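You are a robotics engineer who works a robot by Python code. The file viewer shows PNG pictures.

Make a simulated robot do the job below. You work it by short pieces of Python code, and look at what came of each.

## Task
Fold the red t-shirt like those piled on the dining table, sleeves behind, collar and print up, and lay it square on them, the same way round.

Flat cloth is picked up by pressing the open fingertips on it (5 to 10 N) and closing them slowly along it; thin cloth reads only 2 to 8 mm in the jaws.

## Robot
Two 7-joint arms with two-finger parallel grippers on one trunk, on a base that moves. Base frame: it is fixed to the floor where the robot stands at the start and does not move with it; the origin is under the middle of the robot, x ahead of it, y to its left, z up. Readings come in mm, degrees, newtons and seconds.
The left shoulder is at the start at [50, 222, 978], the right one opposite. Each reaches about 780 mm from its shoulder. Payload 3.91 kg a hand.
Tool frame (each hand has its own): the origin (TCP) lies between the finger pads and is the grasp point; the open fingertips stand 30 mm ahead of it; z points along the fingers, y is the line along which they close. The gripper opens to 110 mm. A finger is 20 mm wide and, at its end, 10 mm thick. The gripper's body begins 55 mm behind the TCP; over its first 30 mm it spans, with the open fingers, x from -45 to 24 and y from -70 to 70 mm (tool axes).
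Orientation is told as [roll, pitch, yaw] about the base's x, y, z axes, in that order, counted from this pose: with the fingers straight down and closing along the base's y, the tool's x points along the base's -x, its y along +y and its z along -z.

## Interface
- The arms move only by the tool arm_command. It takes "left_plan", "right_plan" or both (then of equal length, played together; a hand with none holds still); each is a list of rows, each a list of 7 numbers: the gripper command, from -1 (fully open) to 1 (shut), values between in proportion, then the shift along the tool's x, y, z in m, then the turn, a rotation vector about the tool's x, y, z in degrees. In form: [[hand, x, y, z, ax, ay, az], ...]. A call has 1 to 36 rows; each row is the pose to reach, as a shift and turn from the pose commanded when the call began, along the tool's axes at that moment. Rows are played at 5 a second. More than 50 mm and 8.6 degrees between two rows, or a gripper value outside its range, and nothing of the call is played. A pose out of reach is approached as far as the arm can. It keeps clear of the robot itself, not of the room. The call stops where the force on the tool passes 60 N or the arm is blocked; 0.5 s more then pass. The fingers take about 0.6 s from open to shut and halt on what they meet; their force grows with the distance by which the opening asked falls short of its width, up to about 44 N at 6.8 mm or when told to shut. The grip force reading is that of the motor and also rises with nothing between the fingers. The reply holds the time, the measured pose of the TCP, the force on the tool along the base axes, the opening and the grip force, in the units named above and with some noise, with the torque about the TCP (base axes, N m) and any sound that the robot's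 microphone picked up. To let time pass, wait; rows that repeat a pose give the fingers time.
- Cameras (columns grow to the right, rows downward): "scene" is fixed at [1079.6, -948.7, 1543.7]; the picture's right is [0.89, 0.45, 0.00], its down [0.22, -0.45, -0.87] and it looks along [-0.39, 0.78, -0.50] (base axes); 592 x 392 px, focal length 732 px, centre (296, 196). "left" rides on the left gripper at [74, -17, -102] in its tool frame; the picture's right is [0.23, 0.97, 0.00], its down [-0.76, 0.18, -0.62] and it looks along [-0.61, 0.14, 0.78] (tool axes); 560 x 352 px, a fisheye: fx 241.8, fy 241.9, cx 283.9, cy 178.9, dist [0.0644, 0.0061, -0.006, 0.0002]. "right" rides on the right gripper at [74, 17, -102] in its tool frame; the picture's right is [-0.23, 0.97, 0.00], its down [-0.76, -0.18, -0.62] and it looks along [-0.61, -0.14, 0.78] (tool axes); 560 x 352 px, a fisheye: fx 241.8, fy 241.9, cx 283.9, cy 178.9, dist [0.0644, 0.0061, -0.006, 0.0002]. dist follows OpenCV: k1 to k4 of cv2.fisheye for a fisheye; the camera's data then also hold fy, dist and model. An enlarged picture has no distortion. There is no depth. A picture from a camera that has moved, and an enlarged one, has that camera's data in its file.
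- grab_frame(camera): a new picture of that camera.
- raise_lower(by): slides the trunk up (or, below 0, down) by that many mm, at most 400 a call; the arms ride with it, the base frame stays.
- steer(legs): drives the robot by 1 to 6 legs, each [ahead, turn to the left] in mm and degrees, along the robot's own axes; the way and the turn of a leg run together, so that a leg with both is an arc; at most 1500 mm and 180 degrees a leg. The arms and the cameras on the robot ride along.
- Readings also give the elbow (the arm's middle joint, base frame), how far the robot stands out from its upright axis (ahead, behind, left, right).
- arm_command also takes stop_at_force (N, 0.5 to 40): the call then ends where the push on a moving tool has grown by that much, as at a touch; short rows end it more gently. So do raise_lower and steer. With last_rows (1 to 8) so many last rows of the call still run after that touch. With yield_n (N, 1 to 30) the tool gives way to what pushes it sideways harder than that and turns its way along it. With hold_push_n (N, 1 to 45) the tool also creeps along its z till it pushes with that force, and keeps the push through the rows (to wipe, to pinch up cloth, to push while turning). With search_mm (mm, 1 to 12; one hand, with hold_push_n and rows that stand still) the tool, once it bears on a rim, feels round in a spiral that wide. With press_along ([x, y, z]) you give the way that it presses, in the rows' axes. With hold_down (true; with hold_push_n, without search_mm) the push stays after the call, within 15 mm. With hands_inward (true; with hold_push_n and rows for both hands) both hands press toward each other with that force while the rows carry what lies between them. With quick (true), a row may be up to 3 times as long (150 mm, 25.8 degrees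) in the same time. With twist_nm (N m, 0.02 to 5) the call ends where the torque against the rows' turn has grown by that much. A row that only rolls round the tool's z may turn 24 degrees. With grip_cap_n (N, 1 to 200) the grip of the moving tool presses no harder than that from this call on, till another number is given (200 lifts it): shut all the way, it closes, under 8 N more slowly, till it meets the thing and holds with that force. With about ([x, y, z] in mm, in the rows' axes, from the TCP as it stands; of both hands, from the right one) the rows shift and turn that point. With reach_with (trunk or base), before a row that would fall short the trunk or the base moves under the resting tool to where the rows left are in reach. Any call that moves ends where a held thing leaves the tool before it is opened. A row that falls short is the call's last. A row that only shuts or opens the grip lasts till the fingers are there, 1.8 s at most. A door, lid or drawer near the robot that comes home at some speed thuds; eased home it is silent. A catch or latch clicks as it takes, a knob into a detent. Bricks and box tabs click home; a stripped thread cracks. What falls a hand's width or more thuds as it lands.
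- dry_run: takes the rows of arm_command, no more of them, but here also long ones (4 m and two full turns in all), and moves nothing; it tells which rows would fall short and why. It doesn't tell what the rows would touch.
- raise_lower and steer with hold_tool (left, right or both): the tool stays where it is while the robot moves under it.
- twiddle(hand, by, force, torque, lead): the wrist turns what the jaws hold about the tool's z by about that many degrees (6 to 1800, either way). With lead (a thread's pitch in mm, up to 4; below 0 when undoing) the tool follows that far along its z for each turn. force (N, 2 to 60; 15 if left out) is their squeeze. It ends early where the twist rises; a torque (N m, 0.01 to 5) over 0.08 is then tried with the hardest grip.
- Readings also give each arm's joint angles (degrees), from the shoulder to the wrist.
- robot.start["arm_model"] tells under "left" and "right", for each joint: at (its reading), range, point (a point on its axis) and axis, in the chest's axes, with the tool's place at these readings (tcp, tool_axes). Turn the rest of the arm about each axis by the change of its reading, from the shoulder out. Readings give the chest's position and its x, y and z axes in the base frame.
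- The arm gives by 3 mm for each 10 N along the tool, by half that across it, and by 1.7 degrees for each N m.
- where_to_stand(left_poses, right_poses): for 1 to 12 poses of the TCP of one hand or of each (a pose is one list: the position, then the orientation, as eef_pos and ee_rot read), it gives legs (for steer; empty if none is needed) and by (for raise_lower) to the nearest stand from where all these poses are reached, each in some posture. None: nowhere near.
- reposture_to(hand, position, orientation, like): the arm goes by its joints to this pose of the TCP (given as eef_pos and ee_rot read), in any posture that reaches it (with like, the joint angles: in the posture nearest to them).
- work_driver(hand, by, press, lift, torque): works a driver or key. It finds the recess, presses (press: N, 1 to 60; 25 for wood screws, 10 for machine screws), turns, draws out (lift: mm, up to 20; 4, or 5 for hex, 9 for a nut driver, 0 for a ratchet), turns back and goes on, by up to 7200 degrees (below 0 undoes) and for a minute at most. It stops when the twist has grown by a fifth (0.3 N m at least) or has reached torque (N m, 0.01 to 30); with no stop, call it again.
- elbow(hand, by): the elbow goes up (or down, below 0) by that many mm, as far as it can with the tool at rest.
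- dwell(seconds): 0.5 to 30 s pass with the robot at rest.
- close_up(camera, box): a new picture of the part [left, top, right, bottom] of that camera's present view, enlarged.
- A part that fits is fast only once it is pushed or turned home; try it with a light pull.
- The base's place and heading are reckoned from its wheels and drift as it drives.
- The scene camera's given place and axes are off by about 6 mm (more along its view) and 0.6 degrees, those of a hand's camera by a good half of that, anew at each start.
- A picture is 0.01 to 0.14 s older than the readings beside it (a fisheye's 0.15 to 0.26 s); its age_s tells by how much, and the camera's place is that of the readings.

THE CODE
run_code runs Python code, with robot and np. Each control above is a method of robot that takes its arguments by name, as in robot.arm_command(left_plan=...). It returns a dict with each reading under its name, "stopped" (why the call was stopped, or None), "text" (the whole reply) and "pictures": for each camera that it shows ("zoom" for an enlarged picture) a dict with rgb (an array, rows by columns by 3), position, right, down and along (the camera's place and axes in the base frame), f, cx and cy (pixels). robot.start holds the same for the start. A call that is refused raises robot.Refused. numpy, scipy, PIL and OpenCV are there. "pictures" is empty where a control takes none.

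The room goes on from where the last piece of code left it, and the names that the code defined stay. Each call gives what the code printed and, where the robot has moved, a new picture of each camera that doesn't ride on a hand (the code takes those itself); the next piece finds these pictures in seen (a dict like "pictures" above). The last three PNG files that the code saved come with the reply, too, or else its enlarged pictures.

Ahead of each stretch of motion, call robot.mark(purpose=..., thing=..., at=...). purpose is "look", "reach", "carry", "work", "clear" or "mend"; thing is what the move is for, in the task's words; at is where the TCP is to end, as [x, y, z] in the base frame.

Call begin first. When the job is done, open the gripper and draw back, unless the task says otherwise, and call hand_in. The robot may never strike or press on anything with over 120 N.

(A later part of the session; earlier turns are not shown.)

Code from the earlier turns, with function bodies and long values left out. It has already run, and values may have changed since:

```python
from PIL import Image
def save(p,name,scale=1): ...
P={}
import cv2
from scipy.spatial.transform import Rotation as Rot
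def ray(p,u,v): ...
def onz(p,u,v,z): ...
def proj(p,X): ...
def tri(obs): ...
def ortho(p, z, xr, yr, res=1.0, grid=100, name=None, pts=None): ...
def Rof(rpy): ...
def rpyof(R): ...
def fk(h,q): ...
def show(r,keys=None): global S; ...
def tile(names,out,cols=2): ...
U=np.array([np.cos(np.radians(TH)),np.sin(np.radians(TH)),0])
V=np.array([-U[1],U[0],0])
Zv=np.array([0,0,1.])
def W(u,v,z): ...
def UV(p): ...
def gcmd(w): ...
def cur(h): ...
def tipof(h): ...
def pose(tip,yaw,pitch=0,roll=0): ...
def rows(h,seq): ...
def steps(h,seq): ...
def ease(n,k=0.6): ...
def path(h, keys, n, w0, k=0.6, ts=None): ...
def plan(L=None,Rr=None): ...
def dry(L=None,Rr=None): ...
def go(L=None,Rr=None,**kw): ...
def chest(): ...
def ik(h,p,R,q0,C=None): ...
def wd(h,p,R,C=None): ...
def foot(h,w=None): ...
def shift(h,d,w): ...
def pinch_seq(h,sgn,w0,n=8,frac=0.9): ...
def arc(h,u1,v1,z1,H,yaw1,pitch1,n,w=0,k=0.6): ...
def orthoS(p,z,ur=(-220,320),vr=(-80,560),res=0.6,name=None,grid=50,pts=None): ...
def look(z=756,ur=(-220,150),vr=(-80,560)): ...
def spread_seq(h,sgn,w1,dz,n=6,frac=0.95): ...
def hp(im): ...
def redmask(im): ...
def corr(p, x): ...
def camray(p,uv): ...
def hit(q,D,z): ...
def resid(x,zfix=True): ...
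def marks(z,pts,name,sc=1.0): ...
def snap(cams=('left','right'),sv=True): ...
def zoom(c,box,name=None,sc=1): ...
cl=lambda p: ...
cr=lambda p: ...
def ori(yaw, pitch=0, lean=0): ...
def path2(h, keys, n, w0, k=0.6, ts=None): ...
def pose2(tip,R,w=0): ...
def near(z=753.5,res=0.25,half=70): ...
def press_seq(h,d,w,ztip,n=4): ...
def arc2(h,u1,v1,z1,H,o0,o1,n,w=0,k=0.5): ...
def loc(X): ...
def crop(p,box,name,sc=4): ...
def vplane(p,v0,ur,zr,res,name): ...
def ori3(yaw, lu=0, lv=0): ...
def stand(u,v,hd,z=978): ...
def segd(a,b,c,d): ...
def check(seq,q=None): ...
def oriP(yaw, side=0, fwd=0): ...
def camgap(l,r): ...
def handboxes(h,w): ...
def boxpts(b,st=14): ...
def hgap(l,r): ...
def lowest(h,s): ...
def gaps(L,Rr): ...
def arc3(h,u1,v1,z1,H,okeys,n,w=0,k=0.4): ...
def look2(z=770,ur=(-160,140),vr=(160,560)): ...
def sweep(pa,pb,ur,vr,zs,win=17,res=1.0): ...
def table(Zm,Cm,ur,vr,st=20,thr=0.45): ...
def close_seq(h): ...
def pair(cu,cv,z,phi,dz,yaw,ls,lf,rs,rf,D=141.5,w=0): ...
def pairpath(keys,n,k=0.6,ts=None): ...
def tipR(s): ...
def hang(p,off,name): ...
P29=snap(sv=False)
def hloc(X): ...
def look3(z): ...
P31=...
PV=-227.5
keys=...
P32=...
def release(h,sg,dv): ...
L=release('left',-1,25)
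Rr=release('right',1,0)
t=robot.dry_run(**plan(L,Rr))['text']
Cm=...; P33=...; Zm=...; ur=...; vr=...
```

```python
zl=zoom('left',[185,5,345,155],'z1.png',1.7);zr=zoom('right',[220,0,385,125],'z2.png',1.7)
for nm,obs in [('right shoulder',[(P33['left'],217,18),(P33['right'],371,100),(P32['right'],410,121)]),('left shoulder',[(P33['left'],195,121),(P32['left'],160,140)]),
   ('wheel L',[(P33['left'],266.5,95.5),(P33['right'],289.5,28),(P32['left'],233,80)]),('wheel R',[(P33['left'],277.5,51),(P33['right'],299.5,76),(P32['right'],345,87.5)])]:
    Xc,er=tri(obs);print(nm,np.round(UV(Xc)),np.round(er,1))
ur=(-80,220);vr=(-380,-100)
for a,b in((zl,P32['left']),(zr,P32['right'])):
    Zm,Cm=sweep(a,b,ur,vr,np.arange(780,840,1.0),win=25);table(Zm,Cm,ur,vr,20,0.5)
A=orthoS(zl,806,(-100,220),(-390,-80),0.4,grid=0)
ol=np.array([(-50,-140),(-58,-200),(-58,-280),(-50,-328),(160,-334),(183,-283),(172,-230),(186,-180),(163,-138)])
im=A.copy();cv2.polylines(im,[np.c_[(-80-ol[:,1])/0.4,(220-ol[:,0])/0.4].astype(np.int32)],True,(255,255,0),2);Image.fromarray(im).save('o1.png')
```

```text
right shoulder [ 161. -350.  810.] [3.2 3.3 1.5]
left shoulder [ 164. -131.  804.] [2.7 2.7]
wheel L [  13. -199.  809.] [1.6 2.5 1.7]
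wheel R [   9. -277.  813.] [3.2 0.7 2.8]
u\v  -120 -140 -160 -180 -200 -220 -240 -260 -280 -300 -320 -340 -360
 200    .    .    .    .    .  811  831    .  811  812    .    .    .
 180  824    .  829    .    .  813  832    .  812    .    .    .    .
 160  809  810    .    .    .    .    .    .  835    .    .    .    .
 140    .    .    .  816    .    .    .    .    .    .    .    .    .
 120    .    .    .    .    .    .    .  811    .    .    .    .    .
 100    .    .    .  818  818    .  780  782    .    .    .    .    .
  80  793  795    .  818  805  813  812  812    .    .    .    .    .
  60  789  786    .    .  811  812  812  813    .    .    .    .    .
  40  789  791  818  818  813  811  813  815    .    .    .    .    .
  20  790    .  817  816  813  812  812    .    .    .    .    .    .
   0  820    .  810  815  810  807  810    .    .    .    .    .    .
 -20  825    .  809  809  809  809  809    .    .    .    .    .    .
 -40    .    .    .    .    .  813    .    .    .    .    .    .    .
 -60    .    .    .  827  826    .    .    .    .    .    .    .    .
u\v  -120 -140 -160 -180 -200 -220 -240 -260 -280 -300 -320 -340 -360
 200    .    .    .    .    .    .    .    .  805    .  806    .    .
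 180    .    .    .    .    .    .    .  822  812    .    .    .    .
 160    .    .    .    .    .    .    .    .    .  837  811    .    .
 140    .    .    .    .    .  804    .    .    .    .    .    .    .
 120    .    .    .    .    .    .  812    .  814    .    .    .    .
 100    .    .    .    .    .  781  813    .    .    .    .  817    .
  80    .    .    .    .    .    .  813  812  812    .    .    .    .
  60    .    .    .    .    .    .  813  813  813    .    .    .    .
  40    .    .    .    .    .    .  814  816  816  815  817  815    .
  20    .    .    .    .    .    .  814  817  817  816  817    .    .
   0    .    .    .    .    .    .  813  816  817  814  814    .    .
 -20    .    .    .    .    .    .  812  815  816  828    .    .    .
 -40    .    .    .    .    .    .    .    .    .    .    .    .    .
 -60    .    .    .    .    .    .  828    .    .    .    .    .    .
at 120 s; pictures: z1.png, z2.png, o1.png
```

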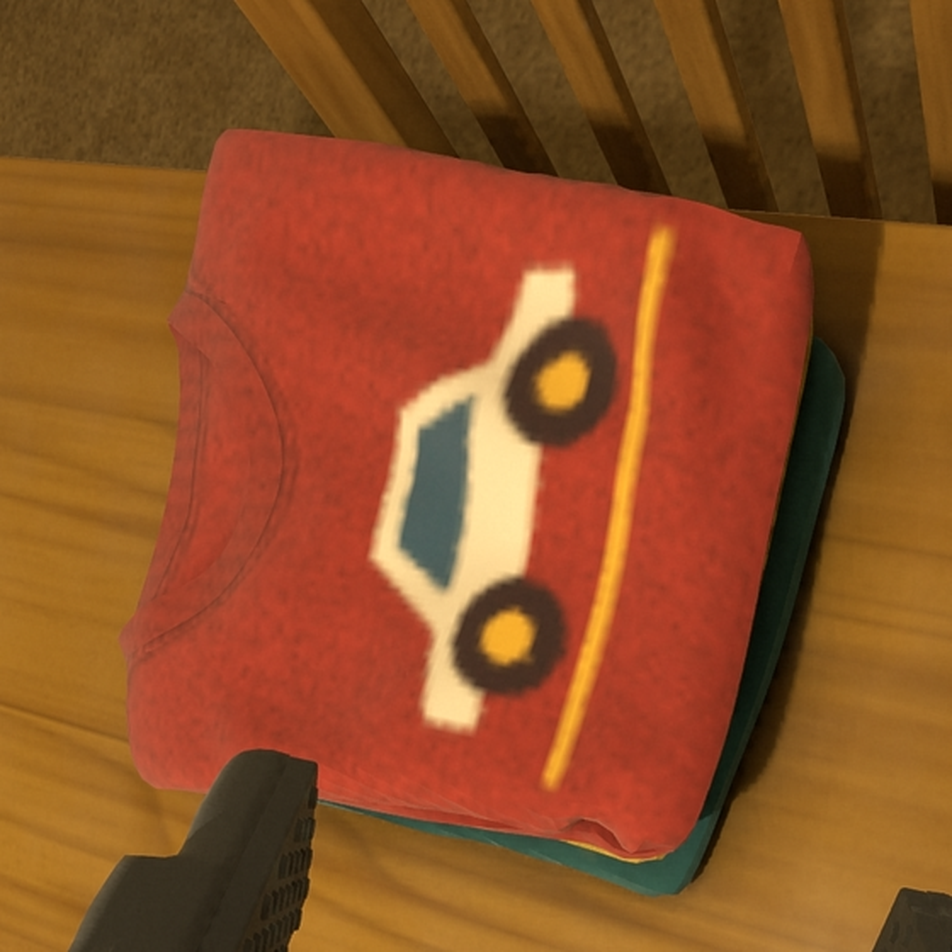

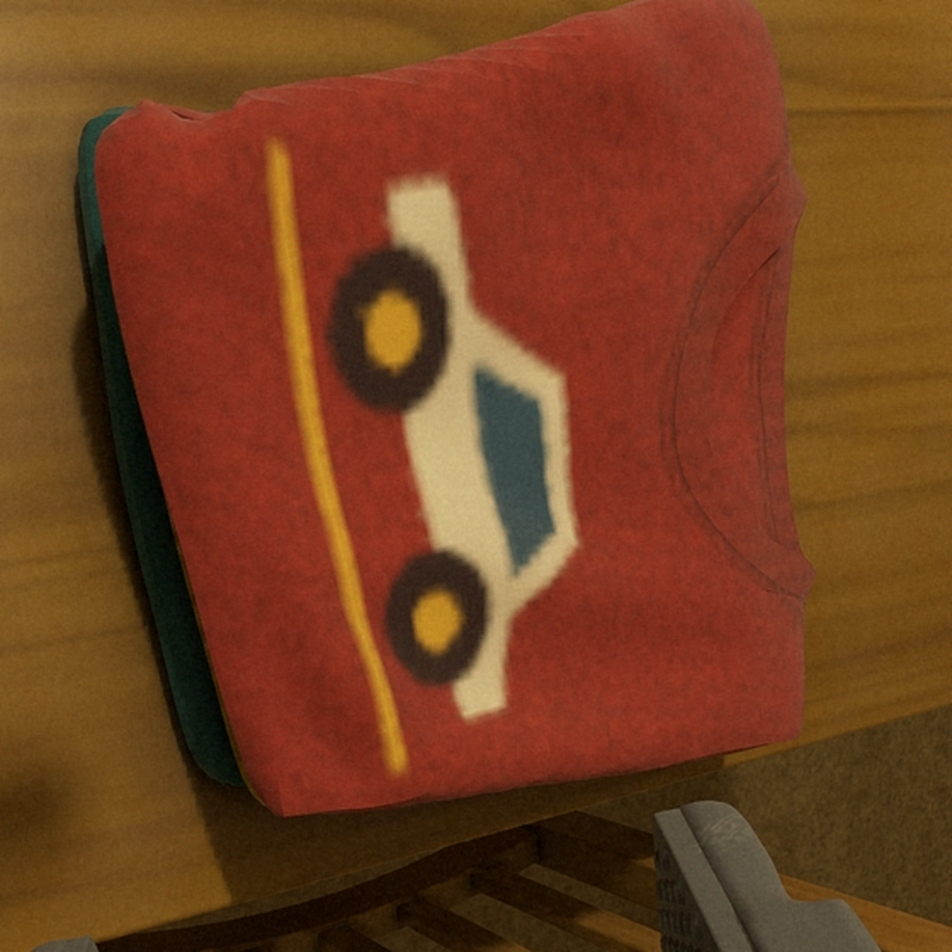

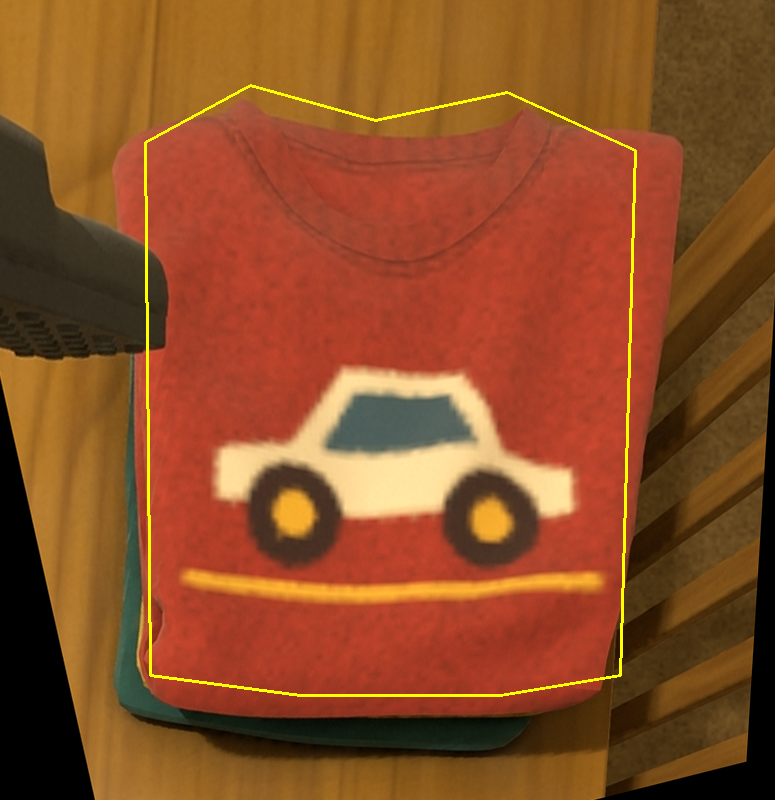

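```python
p=snap(('left','right','scene'),sv=False)
a=orthoS(p['left'],808,(-100,220),(-390,-80),1,grid=0);b=orthoS(P33['left'],808,(-100,220),(-390,-80),1,grid=0)
print('change of the shirt outline px',int((redmask(a)!=redmask(b)).sum()))
orthoS(p['left'],765,(-120,220),(-390,-80),0.6,name='a.png',grid=20)
orthoS(P29['right'],765,(-120,220),(-390,-80),0.6,name='b.png',grid=20)
tile(['a.png','b.png'],'t1.png')
crop(P['scene'],(440,0,592,260),'a.png',3);crop(p['scene'],(440,0,592,260),'b.png',3);tile(['a.png','b.png'],'t2.png')
Image.open('t1.png').save('t1.png')
```

```text
change of the shirt outline px 543
at 120 s; pictures: b.png, t2.png, t1.png
```

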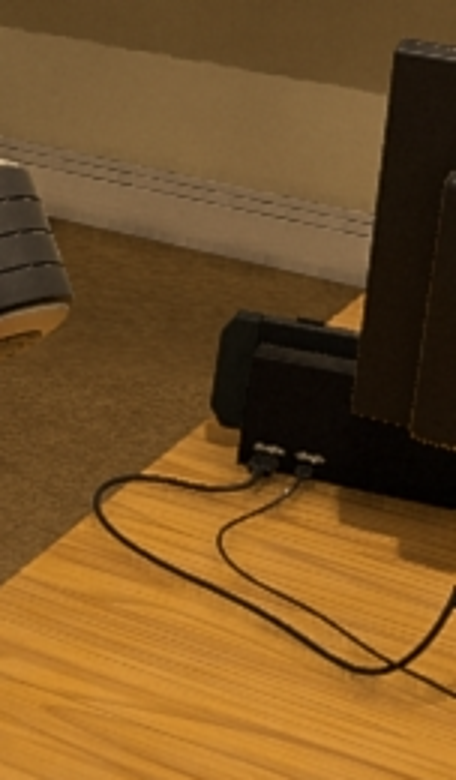

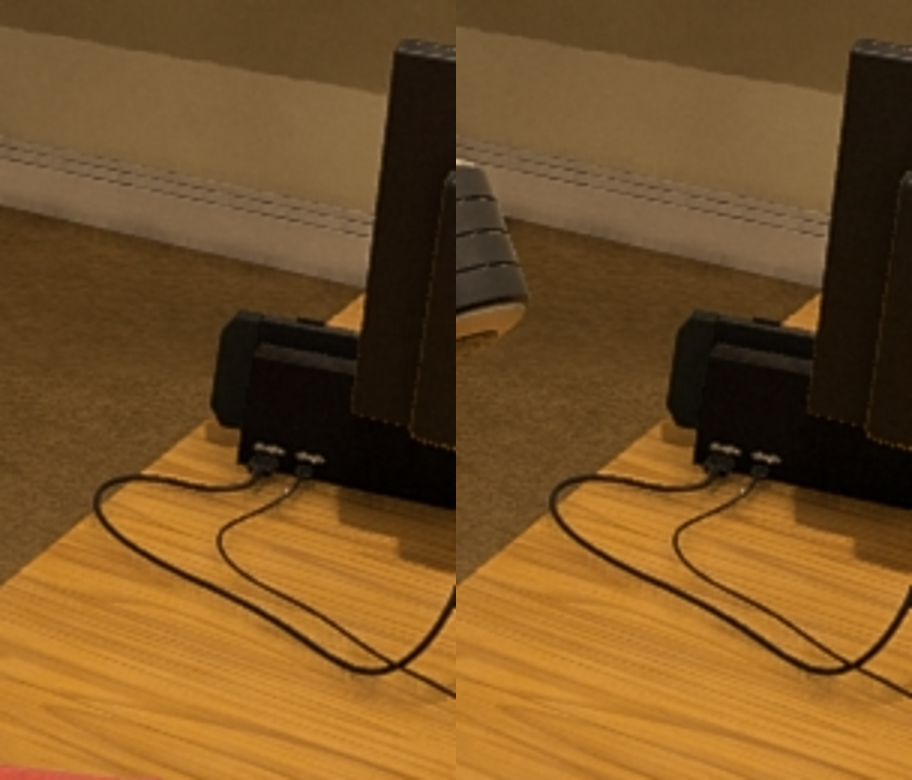

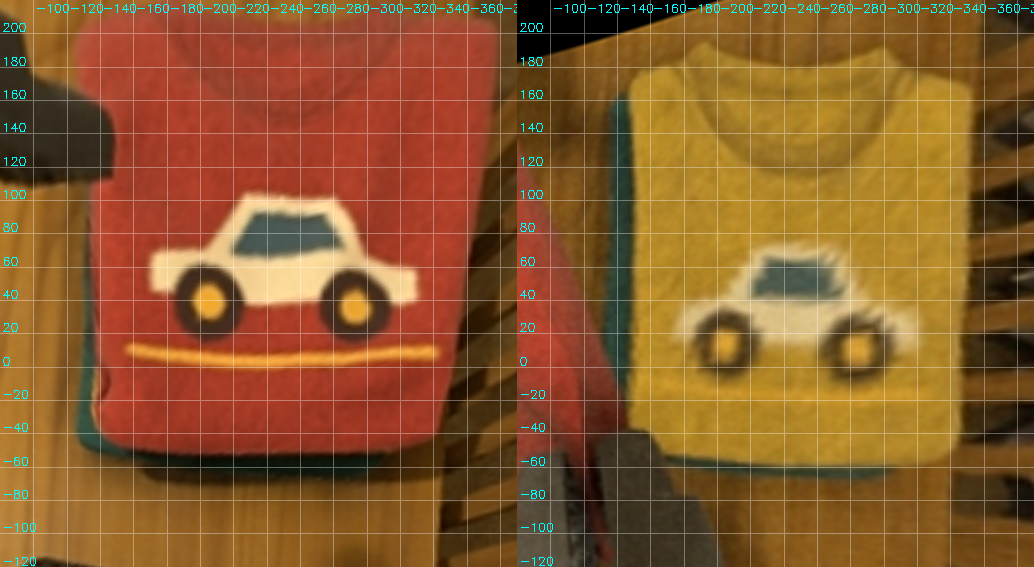

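Request:
hand_in()

```text
Handed in.
```

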